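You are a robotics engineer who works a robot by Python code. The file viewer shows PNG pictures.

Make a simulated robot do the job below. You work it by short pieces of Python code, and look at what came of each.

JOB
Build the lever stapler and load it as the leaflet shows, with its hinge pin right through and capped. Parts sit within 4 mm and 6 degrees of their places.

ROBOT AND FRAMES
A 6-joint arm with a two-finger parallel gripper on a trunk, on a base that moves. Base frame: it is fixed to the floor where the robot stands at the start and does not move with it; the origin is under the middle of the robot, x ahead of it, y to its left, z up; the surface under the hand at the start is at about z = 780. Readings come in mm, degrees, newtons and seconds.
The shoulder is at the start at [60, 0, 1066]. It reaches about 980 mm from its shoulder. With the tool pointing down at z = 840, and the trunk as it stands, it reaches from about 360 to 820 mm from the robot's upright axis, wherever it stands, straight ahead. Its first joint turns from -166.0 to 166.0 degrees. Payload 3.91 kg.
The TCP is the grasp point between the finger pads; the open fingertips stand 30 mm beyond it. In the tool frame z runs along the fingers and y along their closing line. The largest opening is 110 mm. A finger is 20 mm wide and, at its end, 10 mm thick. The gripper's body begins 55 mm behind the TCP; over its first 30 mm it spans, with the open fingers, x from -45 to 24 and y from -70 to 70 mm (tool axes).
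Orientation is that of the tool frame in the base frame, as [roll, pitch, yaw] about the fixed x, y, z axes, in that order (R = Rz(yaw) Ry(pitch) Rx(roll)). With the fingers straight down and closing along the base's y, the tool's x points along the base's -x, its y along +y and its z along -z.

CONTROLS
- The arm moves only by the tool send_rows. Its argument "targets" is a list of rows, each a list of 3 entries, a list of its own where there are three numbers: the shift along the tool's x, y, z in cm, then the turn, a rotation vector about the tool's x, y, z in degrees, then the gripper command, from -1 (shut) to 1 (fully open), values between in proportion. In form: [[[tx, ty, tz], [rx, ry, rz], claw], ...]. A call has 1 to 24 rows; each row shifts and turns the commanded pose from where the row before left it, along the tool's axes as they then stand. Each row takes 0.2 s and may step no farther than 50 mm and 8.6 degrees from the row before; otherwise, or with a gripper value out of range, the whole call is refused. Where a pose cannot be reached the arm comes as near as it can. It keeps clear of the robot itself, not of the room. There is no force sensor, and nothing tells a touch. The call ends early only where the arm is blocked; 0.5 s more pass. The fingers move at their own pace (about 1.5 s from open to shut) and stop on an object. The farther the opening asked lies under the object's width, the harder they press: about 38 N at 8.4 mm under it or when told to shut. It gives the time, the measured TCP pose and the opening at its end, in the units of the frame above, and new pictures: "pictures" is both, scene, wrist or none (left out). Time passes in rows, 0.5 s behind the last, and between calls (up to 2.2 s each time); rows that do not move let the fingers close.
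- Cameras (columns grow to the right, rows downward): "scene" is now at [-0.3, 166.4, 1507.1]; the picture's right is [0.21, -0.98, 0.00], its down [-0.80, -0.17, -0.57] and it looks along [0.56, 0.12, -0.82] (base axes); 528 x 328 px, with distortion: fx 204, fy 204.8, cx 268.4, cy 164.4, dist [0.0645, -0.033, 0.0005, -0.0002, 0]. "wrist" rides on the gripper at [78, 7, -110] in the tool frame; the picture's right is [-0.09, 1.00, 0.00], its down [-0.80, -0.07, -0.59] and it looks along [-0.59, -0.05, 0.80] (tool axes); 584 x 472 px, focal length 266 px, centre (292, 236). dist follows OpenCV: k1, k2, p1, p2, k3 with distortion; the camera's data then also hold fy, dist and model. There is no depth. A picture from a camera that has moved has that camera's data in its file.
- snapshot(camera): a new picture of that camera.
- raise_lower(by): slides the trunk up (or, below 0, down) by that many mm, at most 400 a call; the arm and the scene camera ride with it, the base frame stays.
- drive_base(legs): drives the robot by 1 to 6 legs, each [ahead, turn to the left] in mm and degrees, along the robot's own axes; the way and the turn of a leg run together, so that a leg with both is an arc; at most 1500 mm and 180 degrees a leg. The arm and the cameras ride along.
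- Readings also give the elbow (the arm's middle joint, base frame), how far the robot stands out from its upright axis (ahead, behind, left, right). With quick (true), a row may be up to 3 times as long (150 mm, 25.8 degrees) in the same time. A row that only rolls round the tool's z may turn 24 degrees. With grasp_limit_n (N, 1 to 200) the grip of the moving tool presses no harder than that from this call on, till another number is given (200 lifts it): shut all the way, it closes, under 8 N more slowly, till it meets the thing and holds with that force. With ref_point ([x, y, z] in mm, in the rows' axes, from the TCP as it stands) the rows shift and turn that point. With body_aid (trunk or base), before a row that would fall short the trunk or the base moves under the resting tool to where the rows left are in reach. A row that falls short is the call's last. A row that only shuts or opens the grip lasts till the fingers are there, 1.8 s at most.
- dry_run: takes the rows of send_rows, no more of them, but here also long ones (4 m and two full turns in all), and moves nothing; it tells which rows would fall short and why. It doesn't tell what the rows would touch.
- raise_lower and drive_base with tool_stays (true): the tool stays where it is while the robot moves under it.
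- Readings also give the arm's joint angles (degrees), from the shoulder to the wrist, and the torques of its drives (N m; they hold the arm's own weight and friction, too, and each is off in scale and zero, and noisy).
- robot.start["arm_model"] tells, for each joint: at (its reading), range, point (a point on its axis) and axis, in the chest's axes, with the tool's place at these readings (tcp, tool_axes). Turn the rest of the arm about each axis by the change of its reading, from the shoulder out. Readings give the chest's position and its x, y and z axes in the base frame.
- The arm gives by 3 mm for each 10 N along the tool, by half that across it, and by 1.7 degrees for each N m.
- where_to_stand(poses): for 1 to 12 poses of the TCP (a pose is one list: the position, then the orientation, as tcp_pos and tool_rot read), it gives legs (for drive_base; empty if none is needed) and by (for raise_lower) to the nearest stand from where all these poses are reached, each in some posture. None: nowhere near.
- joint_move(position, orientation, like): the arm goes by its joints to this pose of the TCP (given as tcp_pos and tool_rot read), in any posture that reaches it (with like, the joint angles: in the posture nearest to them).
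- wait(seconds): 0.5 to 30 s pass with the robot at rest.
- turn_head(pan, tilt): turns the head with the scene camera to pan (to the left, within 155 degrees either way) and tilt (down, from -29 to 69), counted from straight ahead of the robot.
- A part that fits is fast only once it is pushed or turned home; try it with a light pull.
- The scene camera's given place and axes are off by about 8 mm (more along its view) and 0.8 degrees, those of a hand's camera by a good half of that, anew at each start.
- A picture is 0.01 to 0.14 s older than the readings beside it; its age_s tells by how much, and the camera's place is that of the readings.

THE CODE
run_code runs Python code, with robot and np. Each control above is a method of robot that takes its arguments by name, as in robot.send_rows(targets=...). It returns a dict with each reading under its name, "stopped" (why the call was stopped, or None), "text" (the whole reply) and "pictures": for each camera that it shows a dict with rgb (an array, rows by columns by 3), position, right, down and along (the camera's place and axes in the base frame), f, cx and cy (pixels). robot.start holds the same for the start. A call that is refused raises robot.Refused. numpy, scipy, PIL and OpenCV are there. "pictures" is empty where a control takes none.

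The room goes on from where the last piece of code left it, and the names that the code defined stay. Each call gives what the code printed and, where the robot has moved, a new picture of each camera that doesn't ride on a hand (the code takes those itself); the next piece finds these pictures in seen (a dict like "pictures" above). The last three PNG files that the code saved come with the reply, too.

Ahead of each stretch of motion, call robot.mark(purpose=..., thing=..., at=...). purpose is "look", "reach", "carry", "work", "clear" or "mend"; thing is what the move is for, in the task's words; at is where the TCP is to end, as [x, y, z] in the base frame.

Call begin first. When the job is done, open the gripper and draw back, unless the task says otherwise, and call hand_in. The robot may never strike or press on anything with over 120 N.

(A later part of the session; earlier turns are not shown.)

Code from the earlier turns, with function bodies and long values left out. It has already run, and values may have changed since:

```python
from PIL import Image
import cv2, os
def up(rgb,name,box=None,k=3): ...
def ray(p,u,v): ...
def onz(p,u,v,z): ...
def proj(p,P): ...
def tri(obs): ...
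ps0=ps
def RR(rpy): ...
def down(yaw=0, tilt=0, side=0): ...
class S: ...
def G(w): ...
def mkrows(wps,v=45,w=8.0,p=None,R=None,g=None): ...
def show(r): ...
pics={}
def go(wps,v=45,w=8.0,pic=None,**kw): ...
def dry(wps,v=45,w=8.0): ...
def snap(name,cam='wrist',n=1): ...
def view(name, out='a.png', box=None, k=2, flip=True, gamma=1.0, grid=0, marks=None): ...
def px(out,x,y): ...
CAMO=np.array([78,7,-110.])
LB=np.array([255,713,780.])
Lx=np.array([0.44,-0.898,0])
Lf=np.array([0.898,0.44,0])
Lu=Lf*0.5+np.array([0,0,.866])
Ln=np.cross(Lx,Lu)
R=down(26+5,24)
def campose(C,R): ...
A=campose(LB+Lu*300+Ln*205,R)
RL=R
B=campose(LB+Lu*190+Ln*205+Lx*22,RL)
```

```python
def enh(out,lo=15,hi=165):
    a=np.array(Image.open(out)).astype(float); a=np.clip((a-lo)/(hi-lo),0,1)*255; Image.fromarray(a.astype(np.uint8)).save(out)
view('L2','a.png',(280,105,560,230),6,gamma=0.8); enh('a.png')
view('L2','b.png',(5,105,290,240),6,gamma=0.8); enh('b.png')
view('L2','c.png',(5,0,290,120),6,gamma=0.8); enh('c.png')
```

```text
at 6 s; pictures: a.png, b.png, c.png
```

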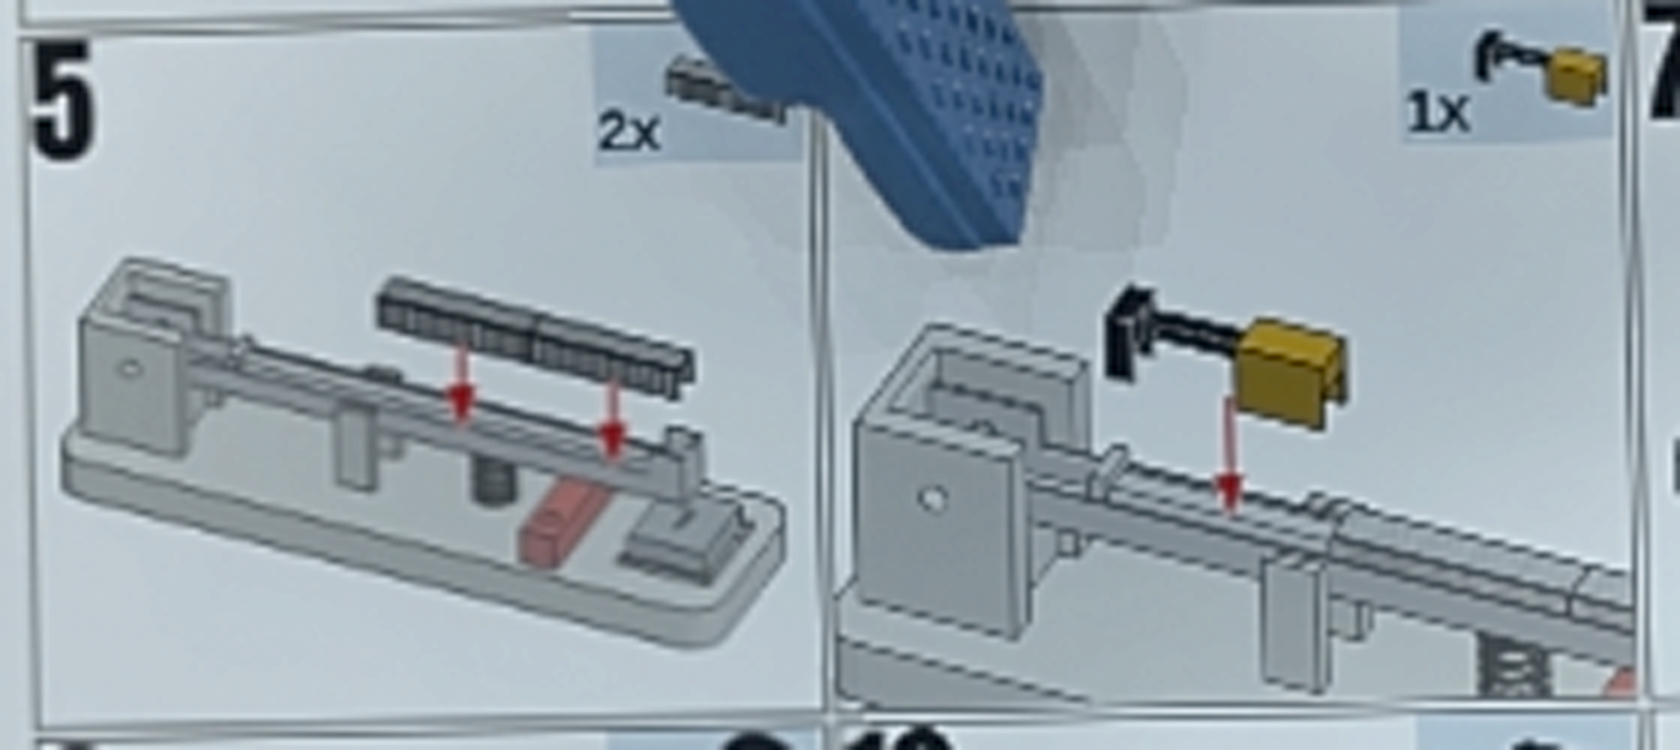

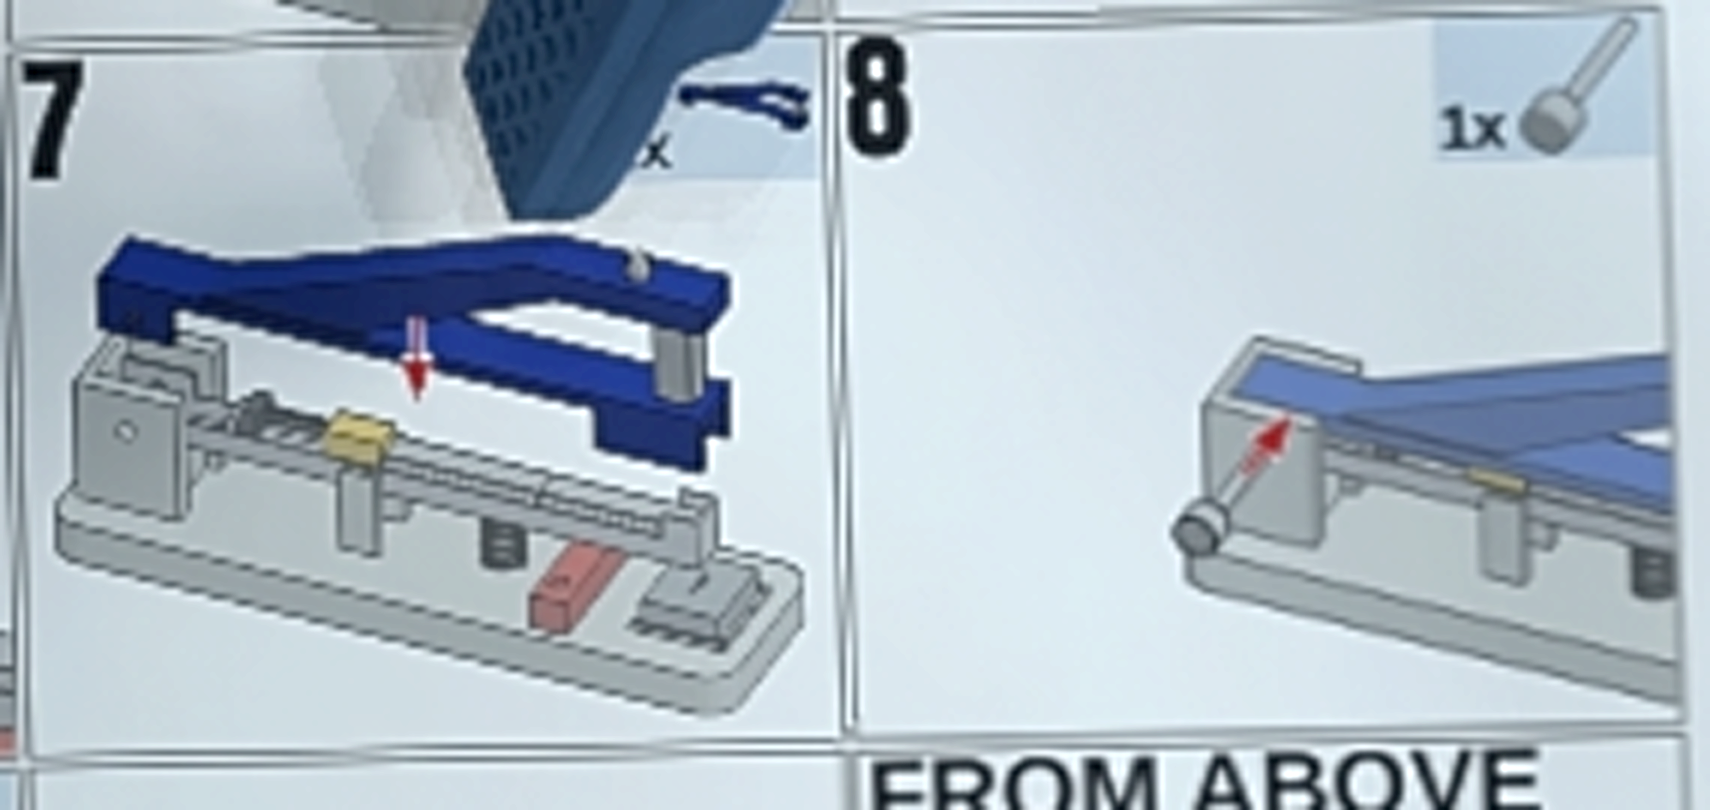

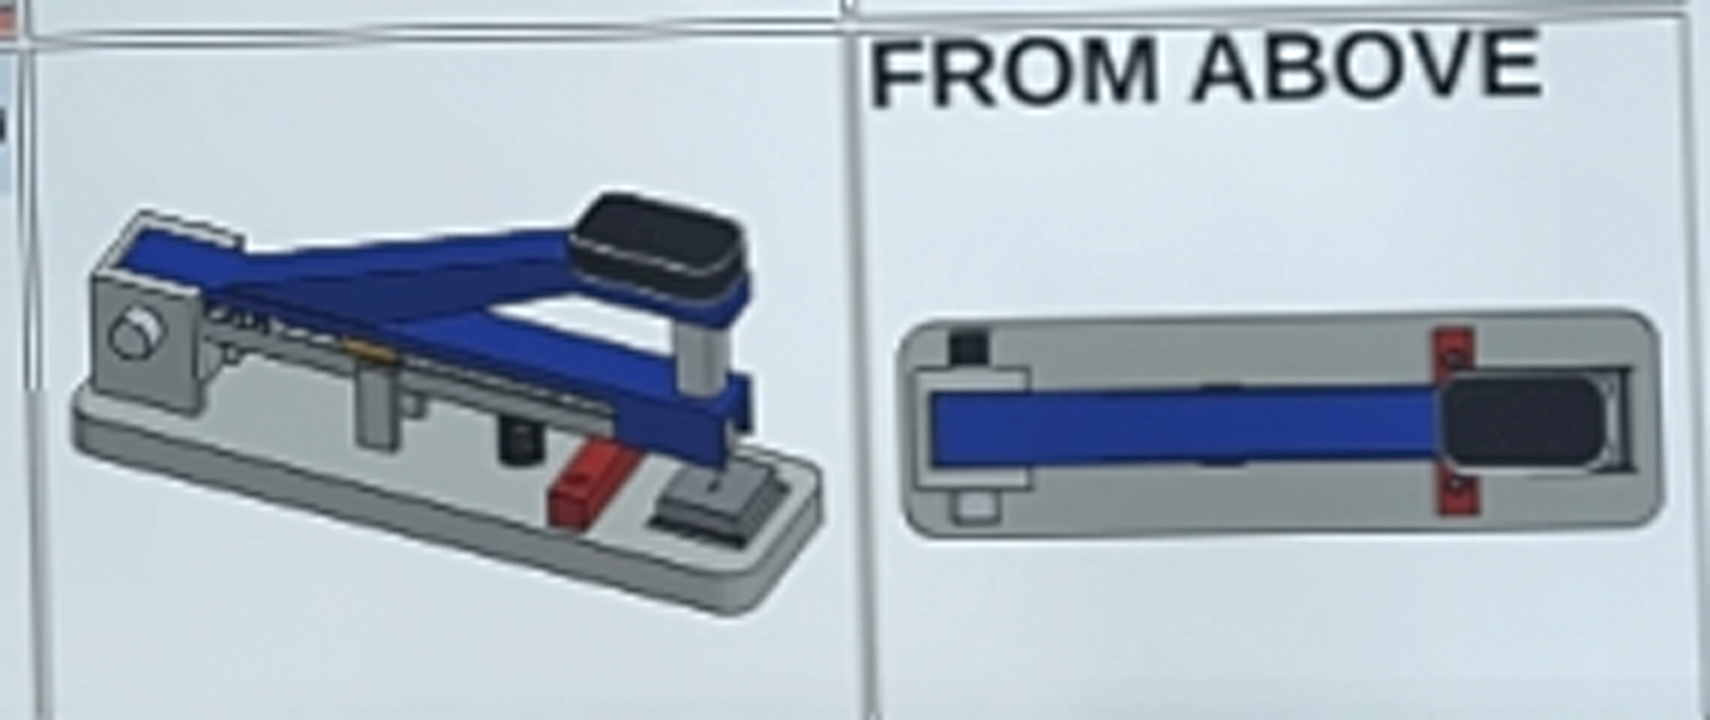

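```python
view('L2','a.png',(280,0,560,115),6,gamma=0.8); enh('a.png')
view('L1','b.png',(130,0,400,90),6,gamma=0.8); enh('b.png')
view('o1','c.png',(205,40,385,280),6,gamma=0.7)
```

```text
at 6 s; pictures: a.png, b.png, c.png
```

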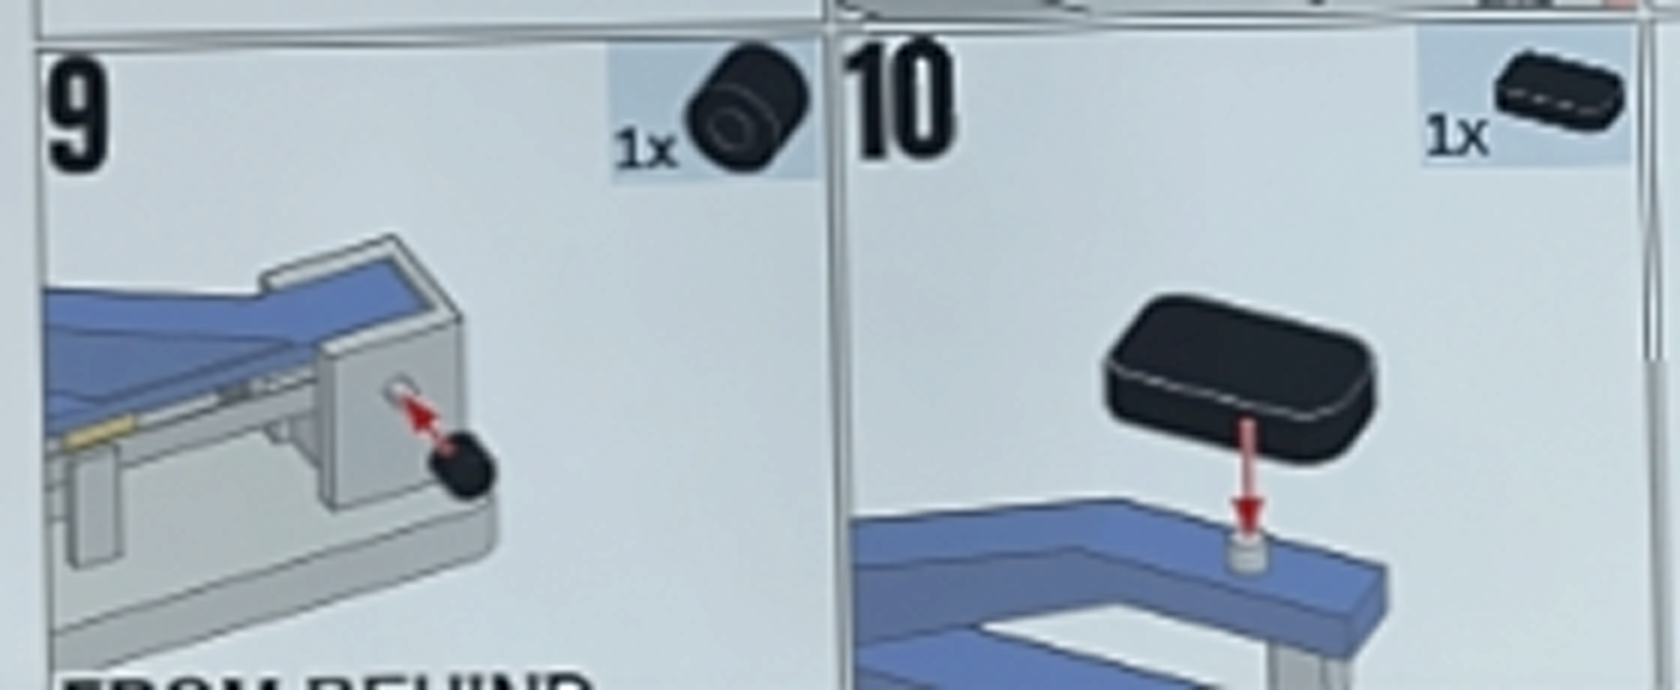

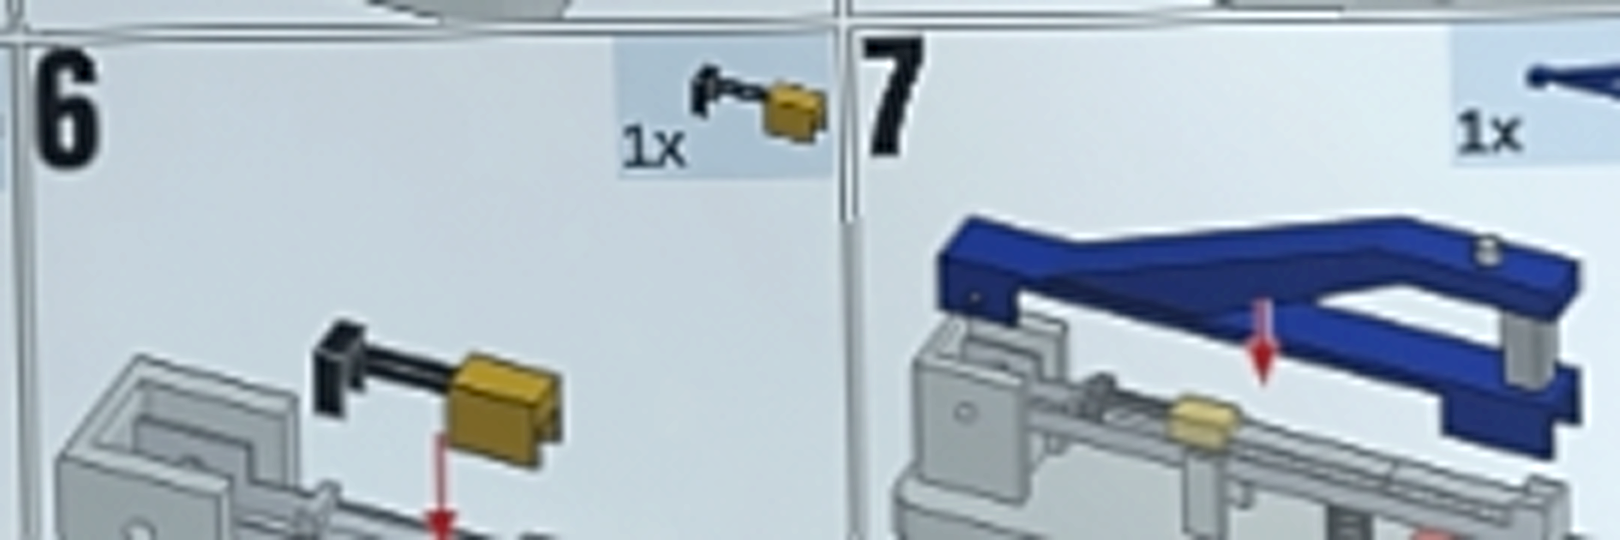

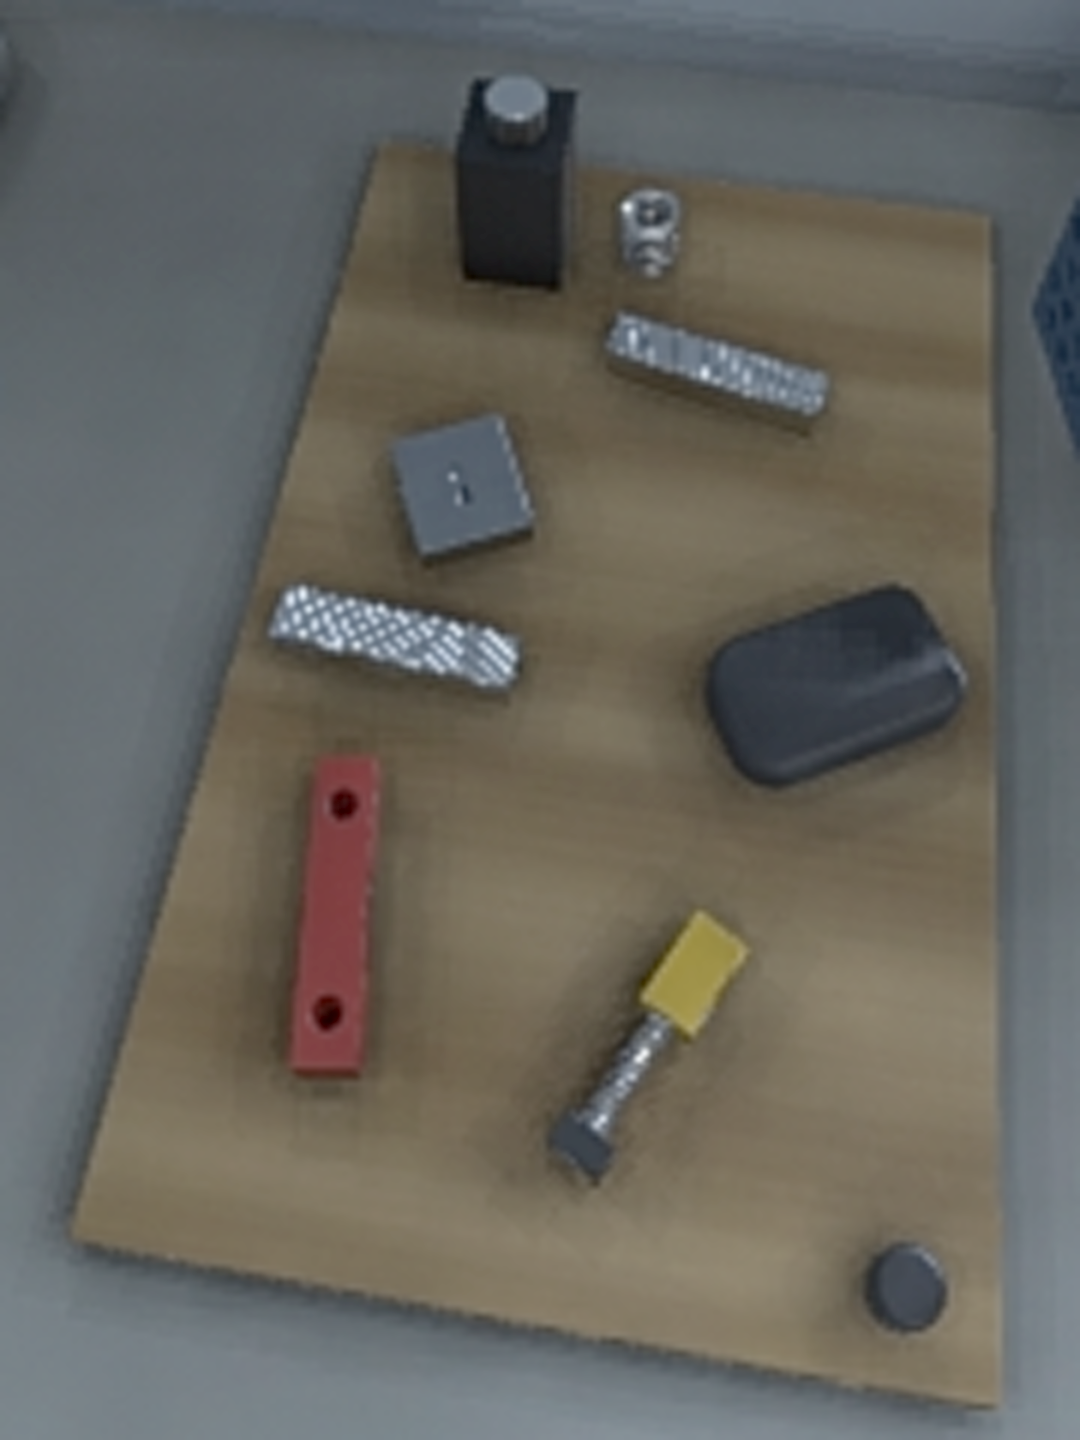

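```python
snap('s2','scene',n=8); view('s2','a.png',(260,70,460,220),8,flip=False,grid=20)
TH=np.radians(19); eD=np.array([np.cos(TH),np.sin(TH),0]); eL=np.array([-np.sin(TH),np.cos(TH),0])
def dl(P): P=np.array(P); return np.array([P@eD,P@eL,P[2]])
def W(d,l,z): return eD*d+eL*l+np.array([0,0,z])
def ortho(name,out,z=780,rng=(280,980,-700,1100),s=1.0,gamma=0.8,grid=100):
    p=pics[name]; d0,d1,l0,l1=rng
    L,D=np.meshgrid(np.arange(l1,l0,-1/s),np.arange(d1,d0,-1/s))
    P=D[...,None]*eD+L[...,None]*eL+np.array([0,0,z])
    Q=P.reshape(-1,3)-p['position']; x=Q@p['right']/(Q@p['along']); y=Q@p['down']/(Q@p['along'])
    if 'dist' in p:
        r2=x*x+y*y; k=p['dist']; f=1+k[0]*r2+k[1]*r2*r2; x,y=x*f,y*f
    u=(x*p['f']+p['cx']).reshape(L.shape).astype(np.float32); v=(y*p.get('fy',p['f'])+p['cy']).reshape(L.shape).astype(np.float32)
    u[(Q@p['along']).reshape(L.shape)<1]=-9
    c=cv2.remap(p['rgb'],u,v,cv2.INTER_CUBIC); c=(255*(c/255.)**gamma).astype(np.uint8)
    for d in range(int(np.ceil(d0/grid))*grid,int(d1),grid):
        yy=int((d1-d)*s); cv2.putText(c,str(d),(2,yy),0,.4,(255,255,0),1,cv2.LINE_AA)
        for l in range(int(np.ceil(l0/grid))*grid,int(l1),grid):
            cv2.drawMarker(c,(int((l1-l)*s),yy),(255,255,0),cv2.MARKER_CROSS,5,1)
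    for l in range(int(np.ceil(l0/grid))*grid,int(l1),grid): cv2.putText(c,str(l),(int((l1-l)*s)-10,12),0,.4,(255,255,0),1,cv2.LINE_AA)
    Image.fromarray(c).save(out)
ortho('s1','b.png'); ortho('o1','c.png',rng=(400,980,-100,800),s=1.8)
print(dl(onz(ps0,150,266,0)),dl(onz(ps0,441,231,0)),dl(onz(ps0,395,113,790)))
```

```text
[380.4 900.6   0. ] [  369.7 -1125.1    -0. ] [ 782.8 -573.2  790. ]
at 6 s; pictures: a.png, b.png, c.png
```

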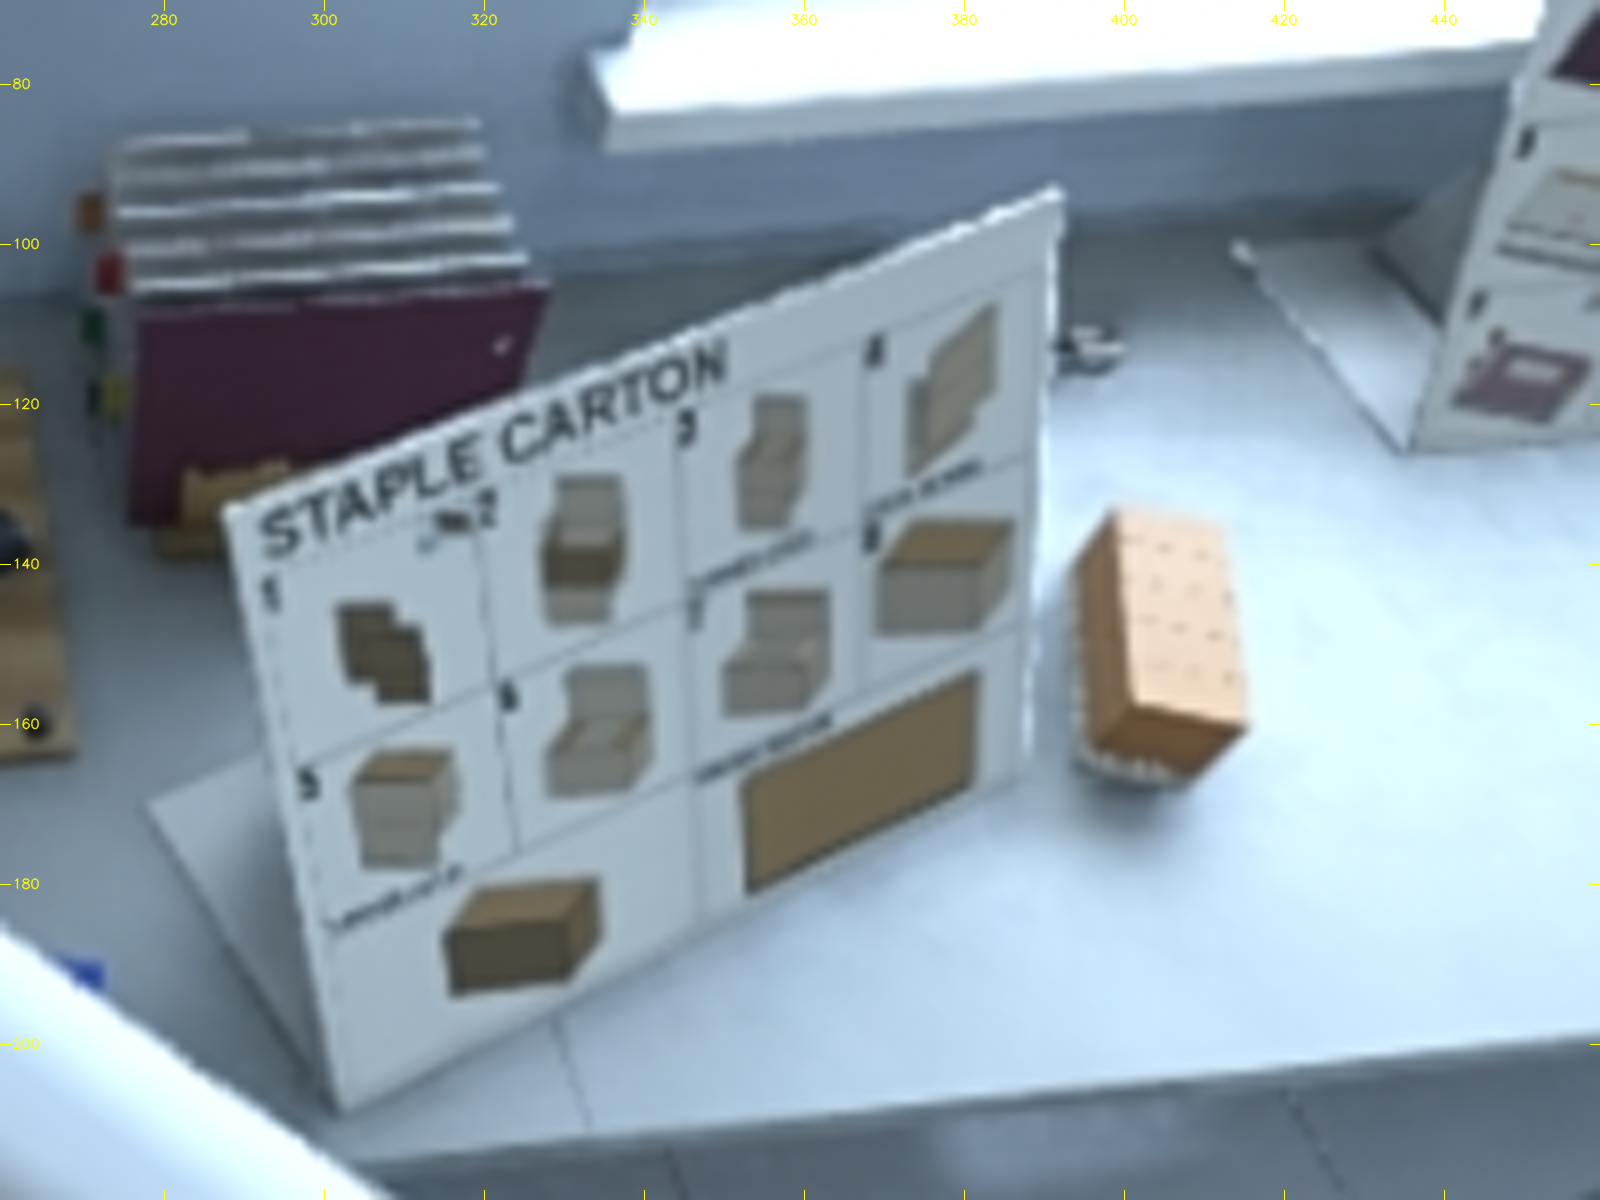

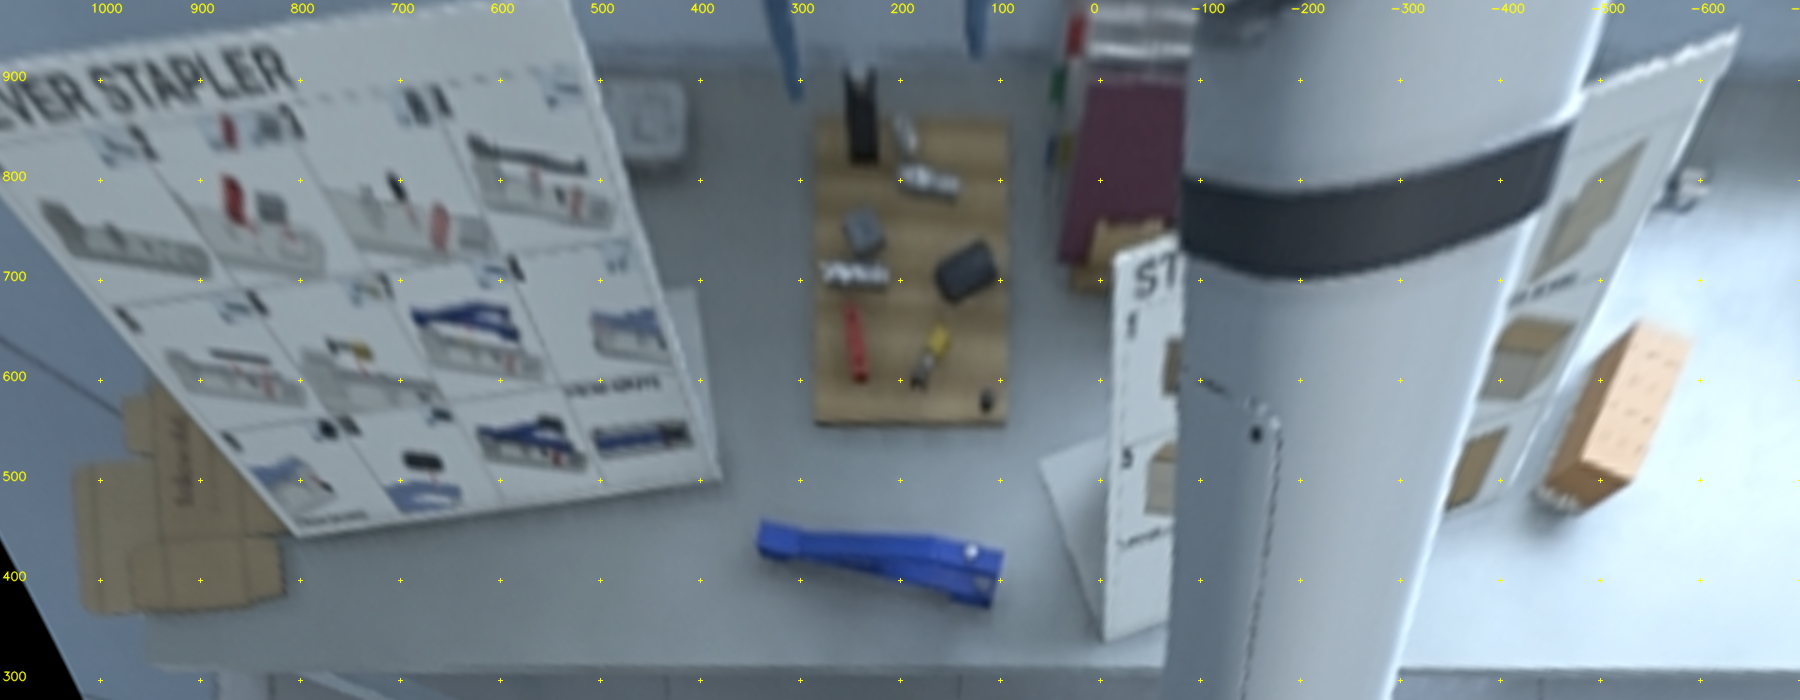

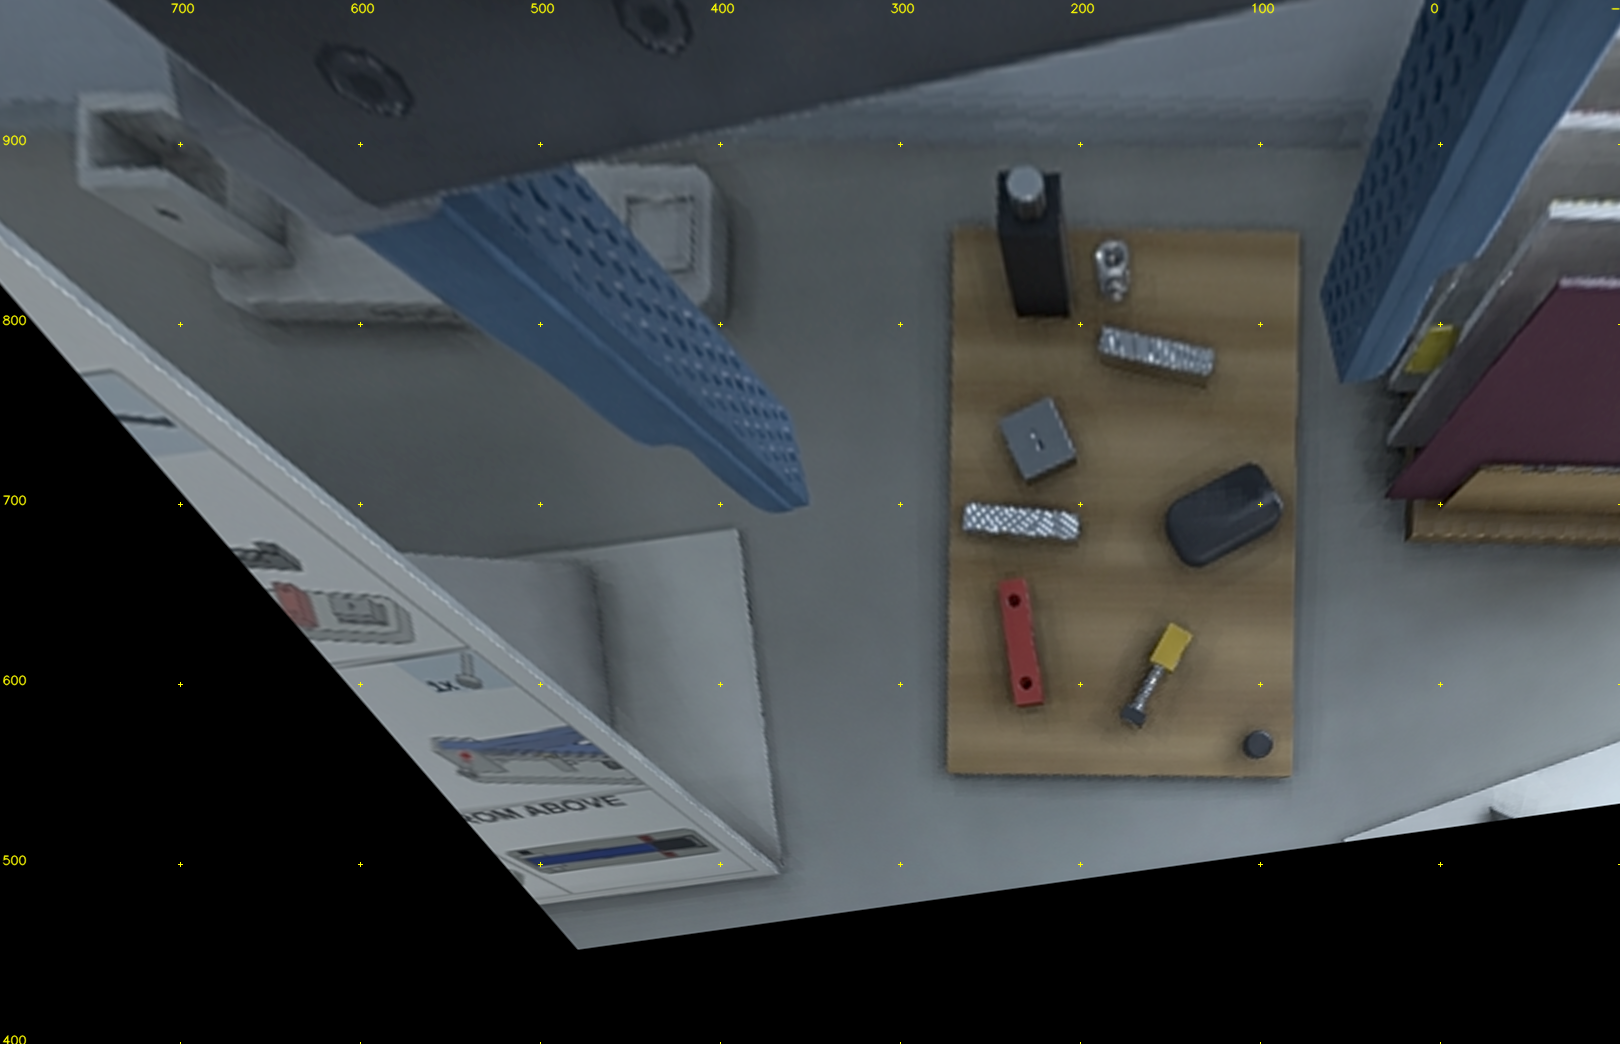

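```python
robot.mark(purpose='look',thing='room beside the table',at=[float(x) for x in S.p])
r=robot.turn_head(pan=-85,tilt=58); print(r['text'])
snap('s3','scene',n=4); view('s3','a.png',None,3,flip=False,grid=20)
print({k:v for k,v in pics['s3'].items() if k!='rgb'})
```

```text
t: 8.6
tcp_pos: [290.0, 712.4, 974.0]
tool_rot: [-179.9, 23.9, -149.0]
gripper_width: 110.0
joint angles: [-76.7, 51.6, 0.0, 63.6, -22.4, 50.0, 58.0]
joint torques: [1.0, -26.89, 0.39, -9.04, -0.49, -0.26, -0.01]
elbow: [138.6, 329.3, 1286.9]
trunk travel left (down, up): [-491.0, 119.0]
robot x, y, heading: [-3.2, -0.2, 0.0]
stands out: [340.0, 260.0, 779.0, 263.0]
chest position: [1.2, -0.1, 1065.4]
chest axes: [[1.0, 0.0, 0.0], [0.0, 1.0, -0.0001], [0.0, 0.0001, 1.0]]
head pan, tilt: [-85.0, 57.9]
{'position': array([ -69.9,   75.8, 1503.7]), 'right': array([-1. , -0.1,  0. ]), 'down': array([-0.1,  0.8, -0.5]), 'along': array([ 0. , -0.5, -0.8]), 'f': 204.0, 'cx': 268.4, 'cy': 164.4, 'fy': 204.8, 'dist': array([ 0.1, -0. ,  0. , -0. ,  0. ]), 'model': 'radial', 'age_s': 0.031, 'tcp': array([289.9, 712.1, 973.8]), 'rot': [-179.9, 23.9, -149.0], 'w': None}
at 9 s; pictures: scene, a.png
```

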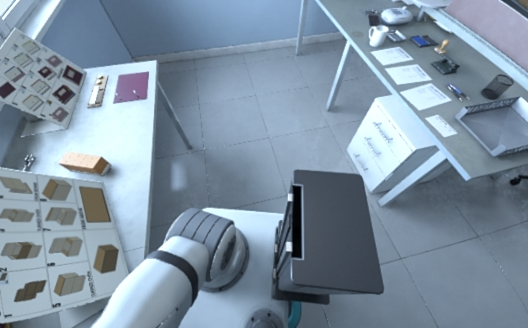

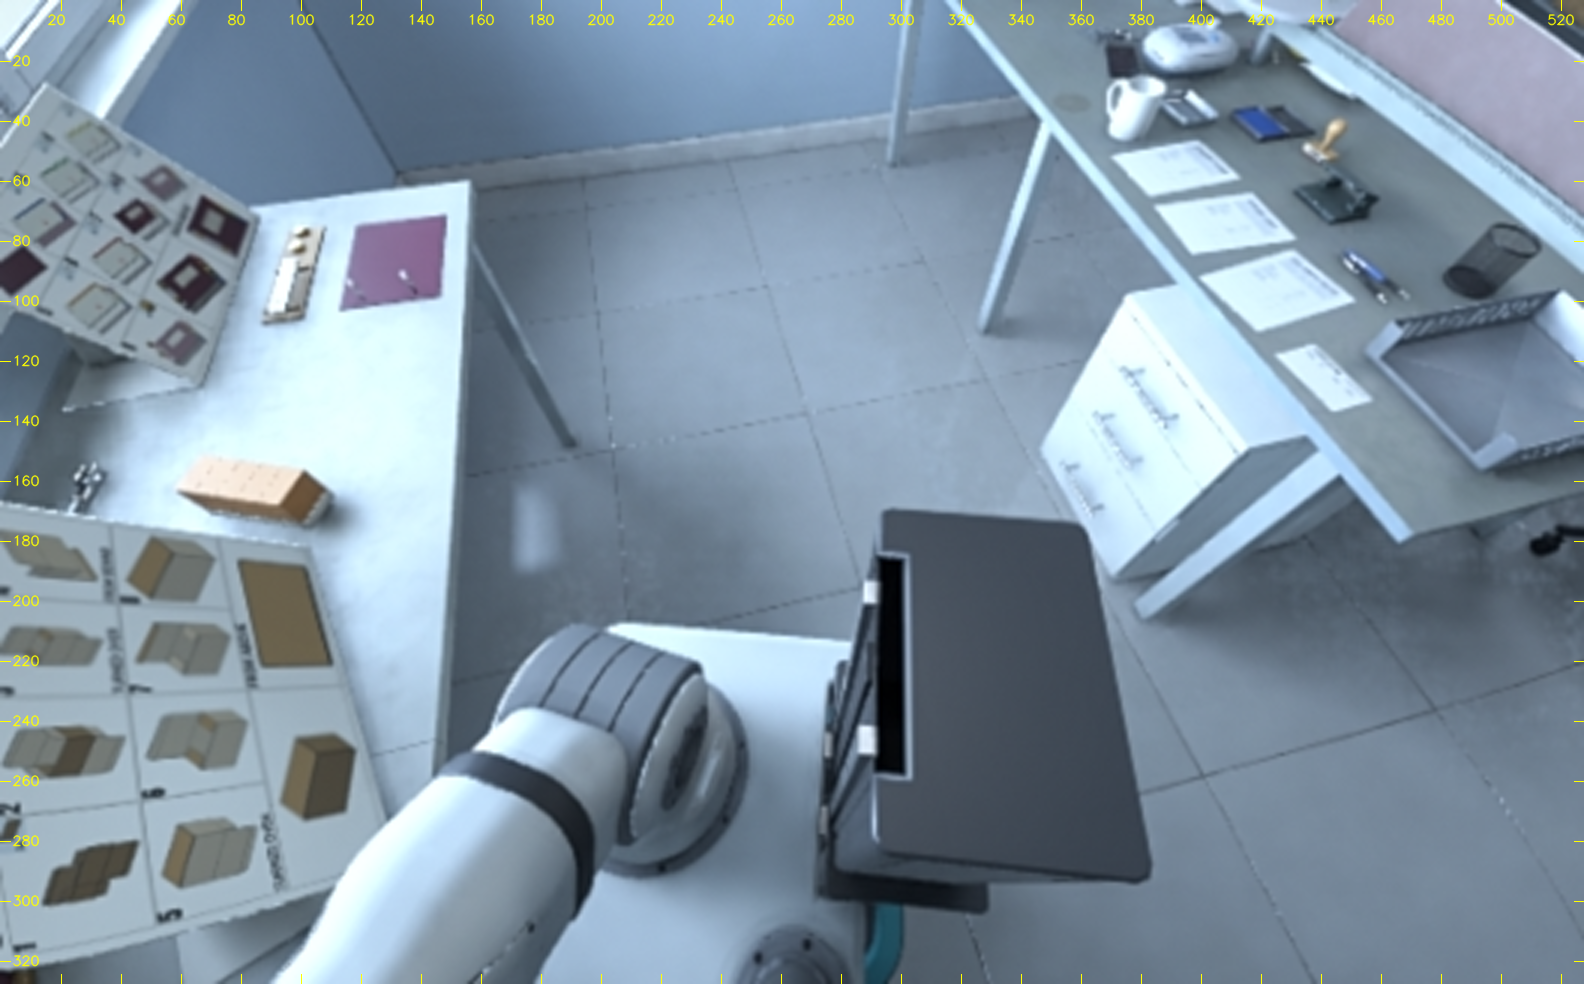

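```python
p=pics['s3']
for z in (300,500,700,800,850,900):
    print(z,'FR',onz(p,200,207,z),'BR',onz(p,283,213,z),'| FL',onz(ps0,256,247,z),onz(ps0,272,236,z),'front',onz(ps0,238,327,z),'ring',onz(p,214,292,z),onz(p,249,255,z),'mast',onz(p,267,322,z))
print(dl(onz(p,157,61,780)),dl(onz(p,149,250,780)),dl(onz(p,29,158,790)),dl(onz(p,25,168,790)))
print('desk',dl(onz(p,467,180,750)),dl(onz(p,381,205,0)))
for z in (1200,1300): print(onz(p,294,170,z),onz(p,362,174,z),onz(p,383,293,z))
print(robot.where_to_stand(poses=[list(map(float,W(846,530,815)))+[180,0,-71]]))
```

```text
300 FR [ 385.8 -335.1  300. ] BR [-121.9 -340.3  300. ] | FL [255.8 292.4 300. ] [332.4 217.  300. ] front [-91.1 288.6 300. ] ring [198.5  83.3 300. ] [ 50.2 -94.2 300. ] mast [-72.3 175.8 300. ]
500 FR [ 310.1 -266.8  500. ] BR [-113.3 -271.1  500. ] | FL [213.3 271.5 500. ] [277.3 208.6 500. ] front [-76.  268.4 500. ] ring [153.9  82.1 500. ] [ 30.2 -65.9 500. ] mast [-71.9 159.2 500. ]
700 FR [ 234.3 -198.5  700. ] BR [-104.6 -202.   700. ] | FL [170.9 250.7 700. ] [222.2 200.2 700. ] front [-61.  248.1 700. ] ring [109.3  80.8 700. ] [ 10.3 -37.7 700. ] mast [-71.5 142.6 700. ]
800 FR [ 196.5 -164.4  800. ] BR [-100.3 -167.4  800. ] | FL [149.7 240.2 800. ] [194.6 196.  800. ] front [-53.5 238.  800. ] ring [ 87.   80.2 800. ] [  0.3 -23.6 800. ] mast [-71.3 134.3 800. ]
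850 FR [ 177.6 -147.3  850. ] BR [ -98.2 -150.2  850. ] | FL [139.1 235.  850. ] [180.8 193.9 850. ] front [-49.7 232.9 850. ] ring [ 75.9  79.9 850. ] [ -4.7 -16.5 850. ] mast [-71.2 130.1 850. ]
900 FR [ 158.6 -130.3  900. ] BR [ -96.  -132.9  900. ] | FL [128.5 229.8 900. ] [167.  191.8 900. ] front [-45.9 227.9 900. ] ring [ 64.7  79.6 900. ] [ -9.7  -9.5 900. ] mast [-71.1 126.  900. ]
[  314.6 -1203.9   780. ] [ 305.1 -122.3  780. ] [ 794.  -607.4  790. ] [ 793.8 -558.2  790. ]
desk [-917.4  -98.8  750. ] [-1014.2  -261.      0. ]
[ -98.2 -106.5 1200. ] [-212.3 -108.9 1200. ] [-210.6   59.6 1200. ]
[ -88.9  -46.5 1300. ] [-165.4  -48.1 1300. ] [-164.3   64.9 1300. ]
{'stopped': None, 'text': 'legs: [[0.0, 68.2], [403.9, 0.0], [0.0, -68.2]]\nby: 100.0', 'legs': [[0.0, 68.2], [403.9, 0.0], [0.0, -68.2]], 'by': 100.0, 'pictures': {}}
at 9 s; pictures: scene
```

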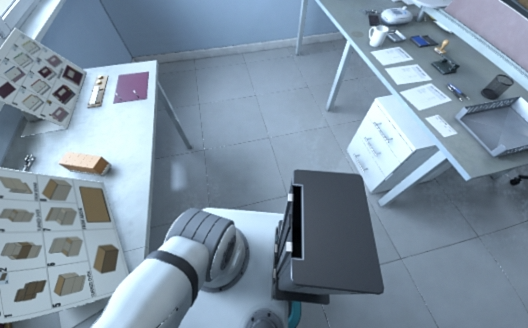

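```python
def sync(r=None):
    r=r or S.last; S.last=r; S.p=np.array(r['tcp_pos'],float); S.R=RR(r['tool_rot'])
T=W(545,520,1085)
robot.mark(purpose='reach',thing='stapler base',at=[float(x) for x in W(838,545,830)])
go([(W(505,560,1030),down(27,15)),(T,down(19,5))])
r=robot.raise_lower(by=60); print(r['text']); sync(r)
snap('o2',n=3)
r=robot.drive_base(legs=[[0,40.4],[307,68.6]],tool_stays=True); print(r['text']); sync(r)
snap('o3',n=3); view('o3','a.png',(0,0,584,330),3,gamma=.8)
snap('s4','scene',n=4); view('s4','b.png',None,3,flip=False)
print(dl(S.p),dl(list(r['robot x, y, heading'])))
```

```text
t 9.8 tcp [ 344.1  667.3 1085.1] rot [-179.9, 4.6, -161.0] w 110.0 stopped None
   err [-1.9 -1.8  0.1] [-0.2  0.3 -0. ] q [-67.9, 53.1, 0.0, 40.6, -3.6, 83.2, 49.3] tq [0.25, -27.38, 0.49, -9.33, -0.31, -0.06, -0.01]
t: 11.1
tcp_pos: [344.3, 669.0, 1142.5]
tool_rot: [-179.8, 4.7, -161.0]
gripper_width: 110.0
joint angles: [-68.0, 53.4, 0.0, 40.3, -3.7, 83.2, 49.3]
joint torques: [0.88, -27.99, 0.37, -9.41, -0.27, -0.02, -0.01]
elbow: [186.9, 322.0, 1334.1]
trunk travel left (down, up): [-551.0, 59.0]
robot x, y, heading: [-3.2, -0.2, 0.0]
stands out: [387.0, 260.0, 738.0, 263.0]
chest position: [1.0, -0.5, 1124.9]
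chest axes: [[1.0, 0.0, -0.0001], [0.0, 1.0, -0.0002], [0.0001, 0.0002, 1.0]]
head pan, tilt: [-85.0, 57.9]
t: 26.9
tcp_pos: [351.7, 665.7, 1144.0]
tool_rot: [-179.9, 5.1, -161.8]
gripper_width: 110.0
joint angles: [55.3, 2.4, 0.0, 121.7, -3.7, 52.0, 37.2]
joint torques: [1.29, -10.95, 0.48, -8.02, -0.27, -0.19, -0.05]
elbow: [138.5, 395.2, 1525.5]
trunk travel left (down, up): [-551.0, 59.0]
robot x, y, heading: [125.2, 301.9, 108.1]
stands out: [348.0, 260.0, 263.0, 376.0]
chest position: [124.9, 297.2, 1125.6]
chest axes: [[-0.3163, 0.9487, -0.0002], [-0.9487, -0.3163, 0.0], [0.0, 0.0002, 1.0]]
head pan, tilt: [-85.0, 57.9]
[ 549.3  514.9 1144. ] [216.7 244.7 108.1]
at 27 s; pictures: scene, a.png, b.png
```

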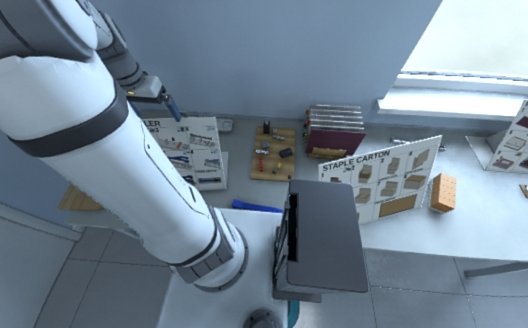

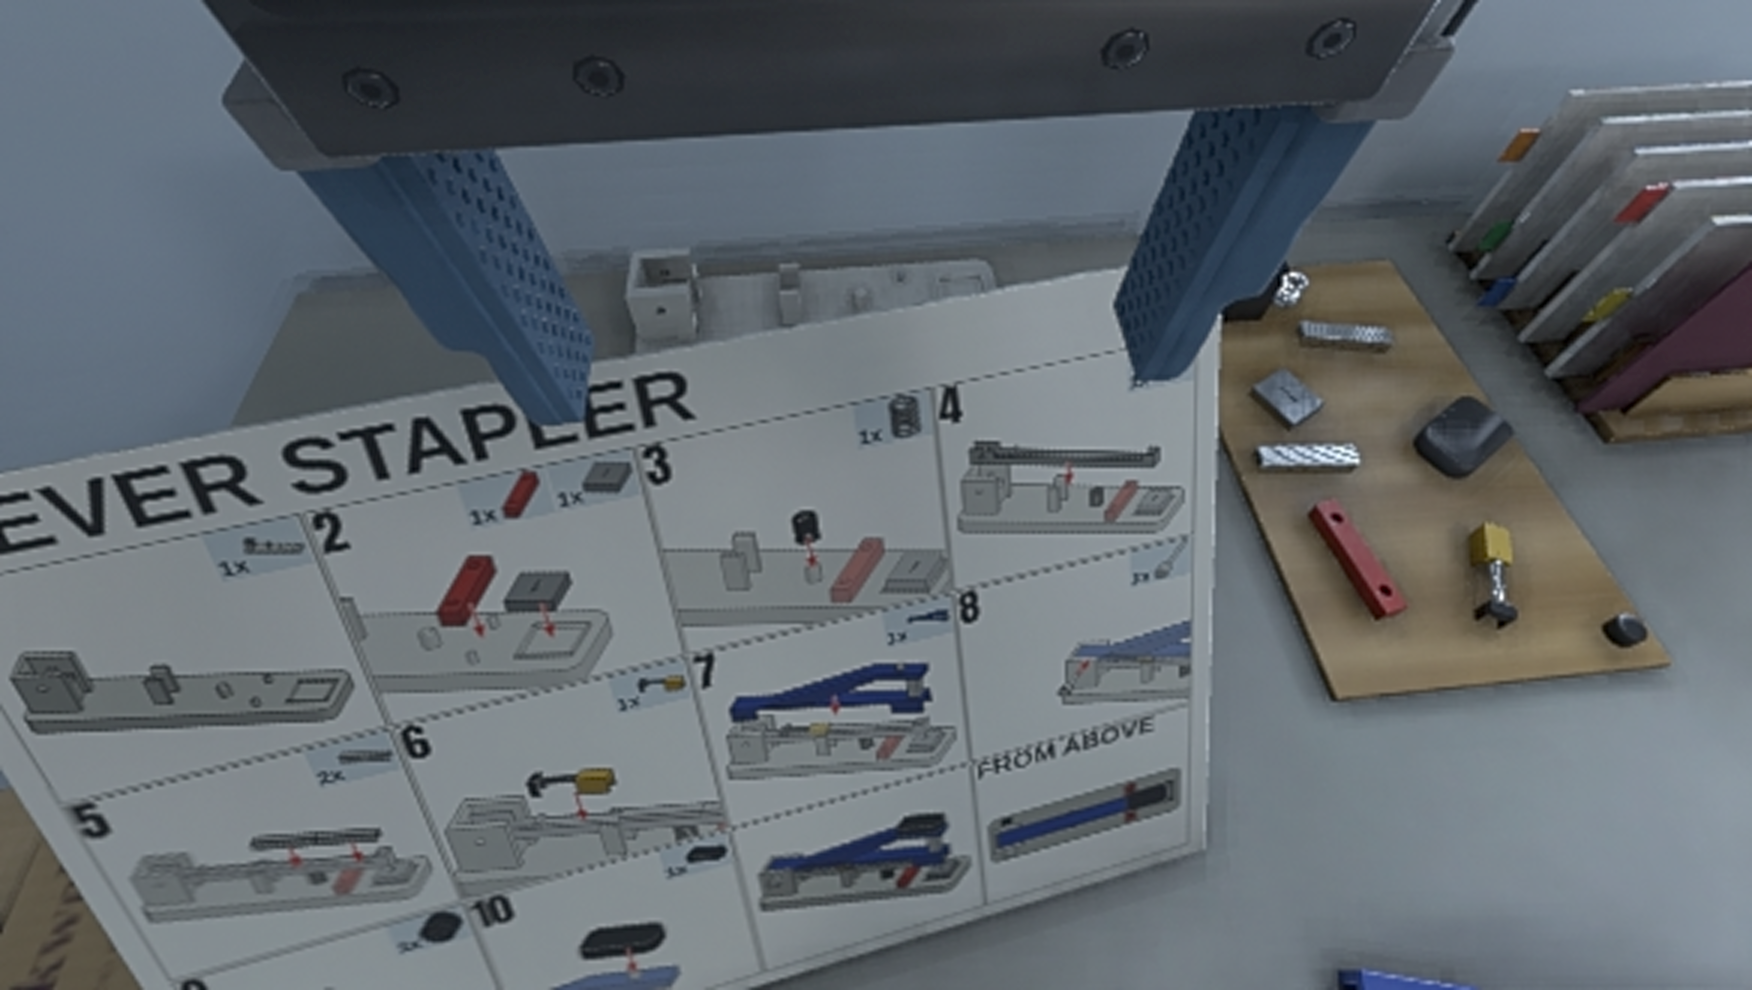

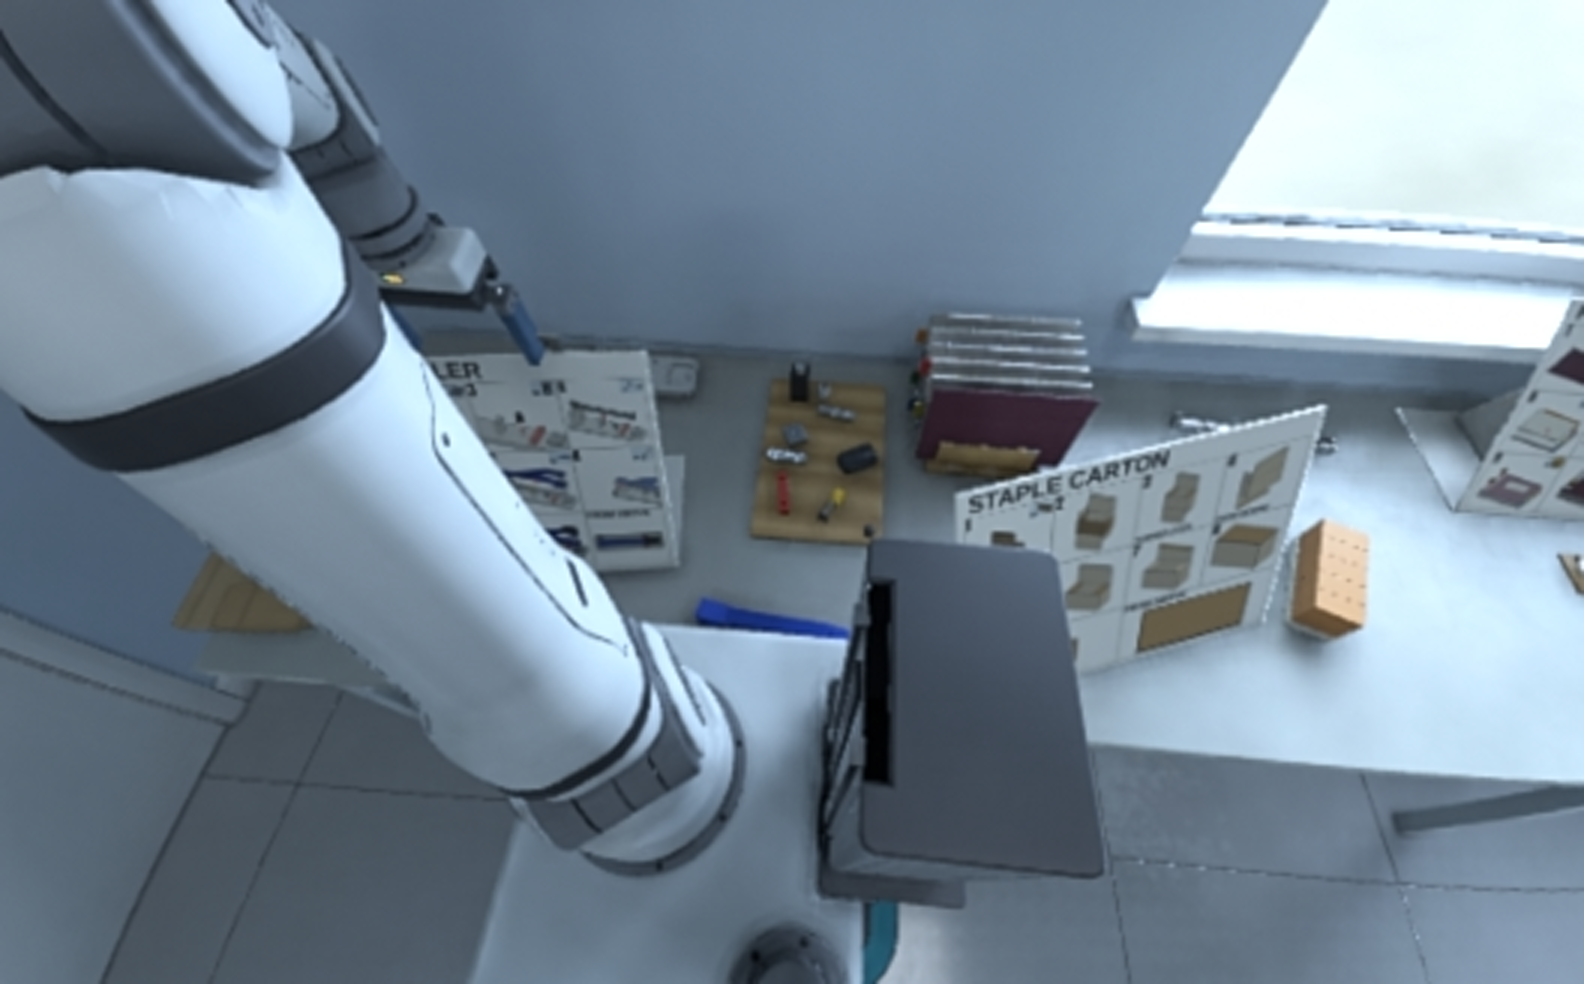

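```python
print(r['stopped'])
ortho('s4','a.png',rng=(200,980,-700,1000))
ortho('o2','b.png',rng=(380,980,-50,800),s=1.5,grid=50); ortho('o3','c.png',rng=(380,980,-50,800),s=1.5,grid=50)
```

```text
None
at 27 s; pictures: a.png, b.png, c.png
```

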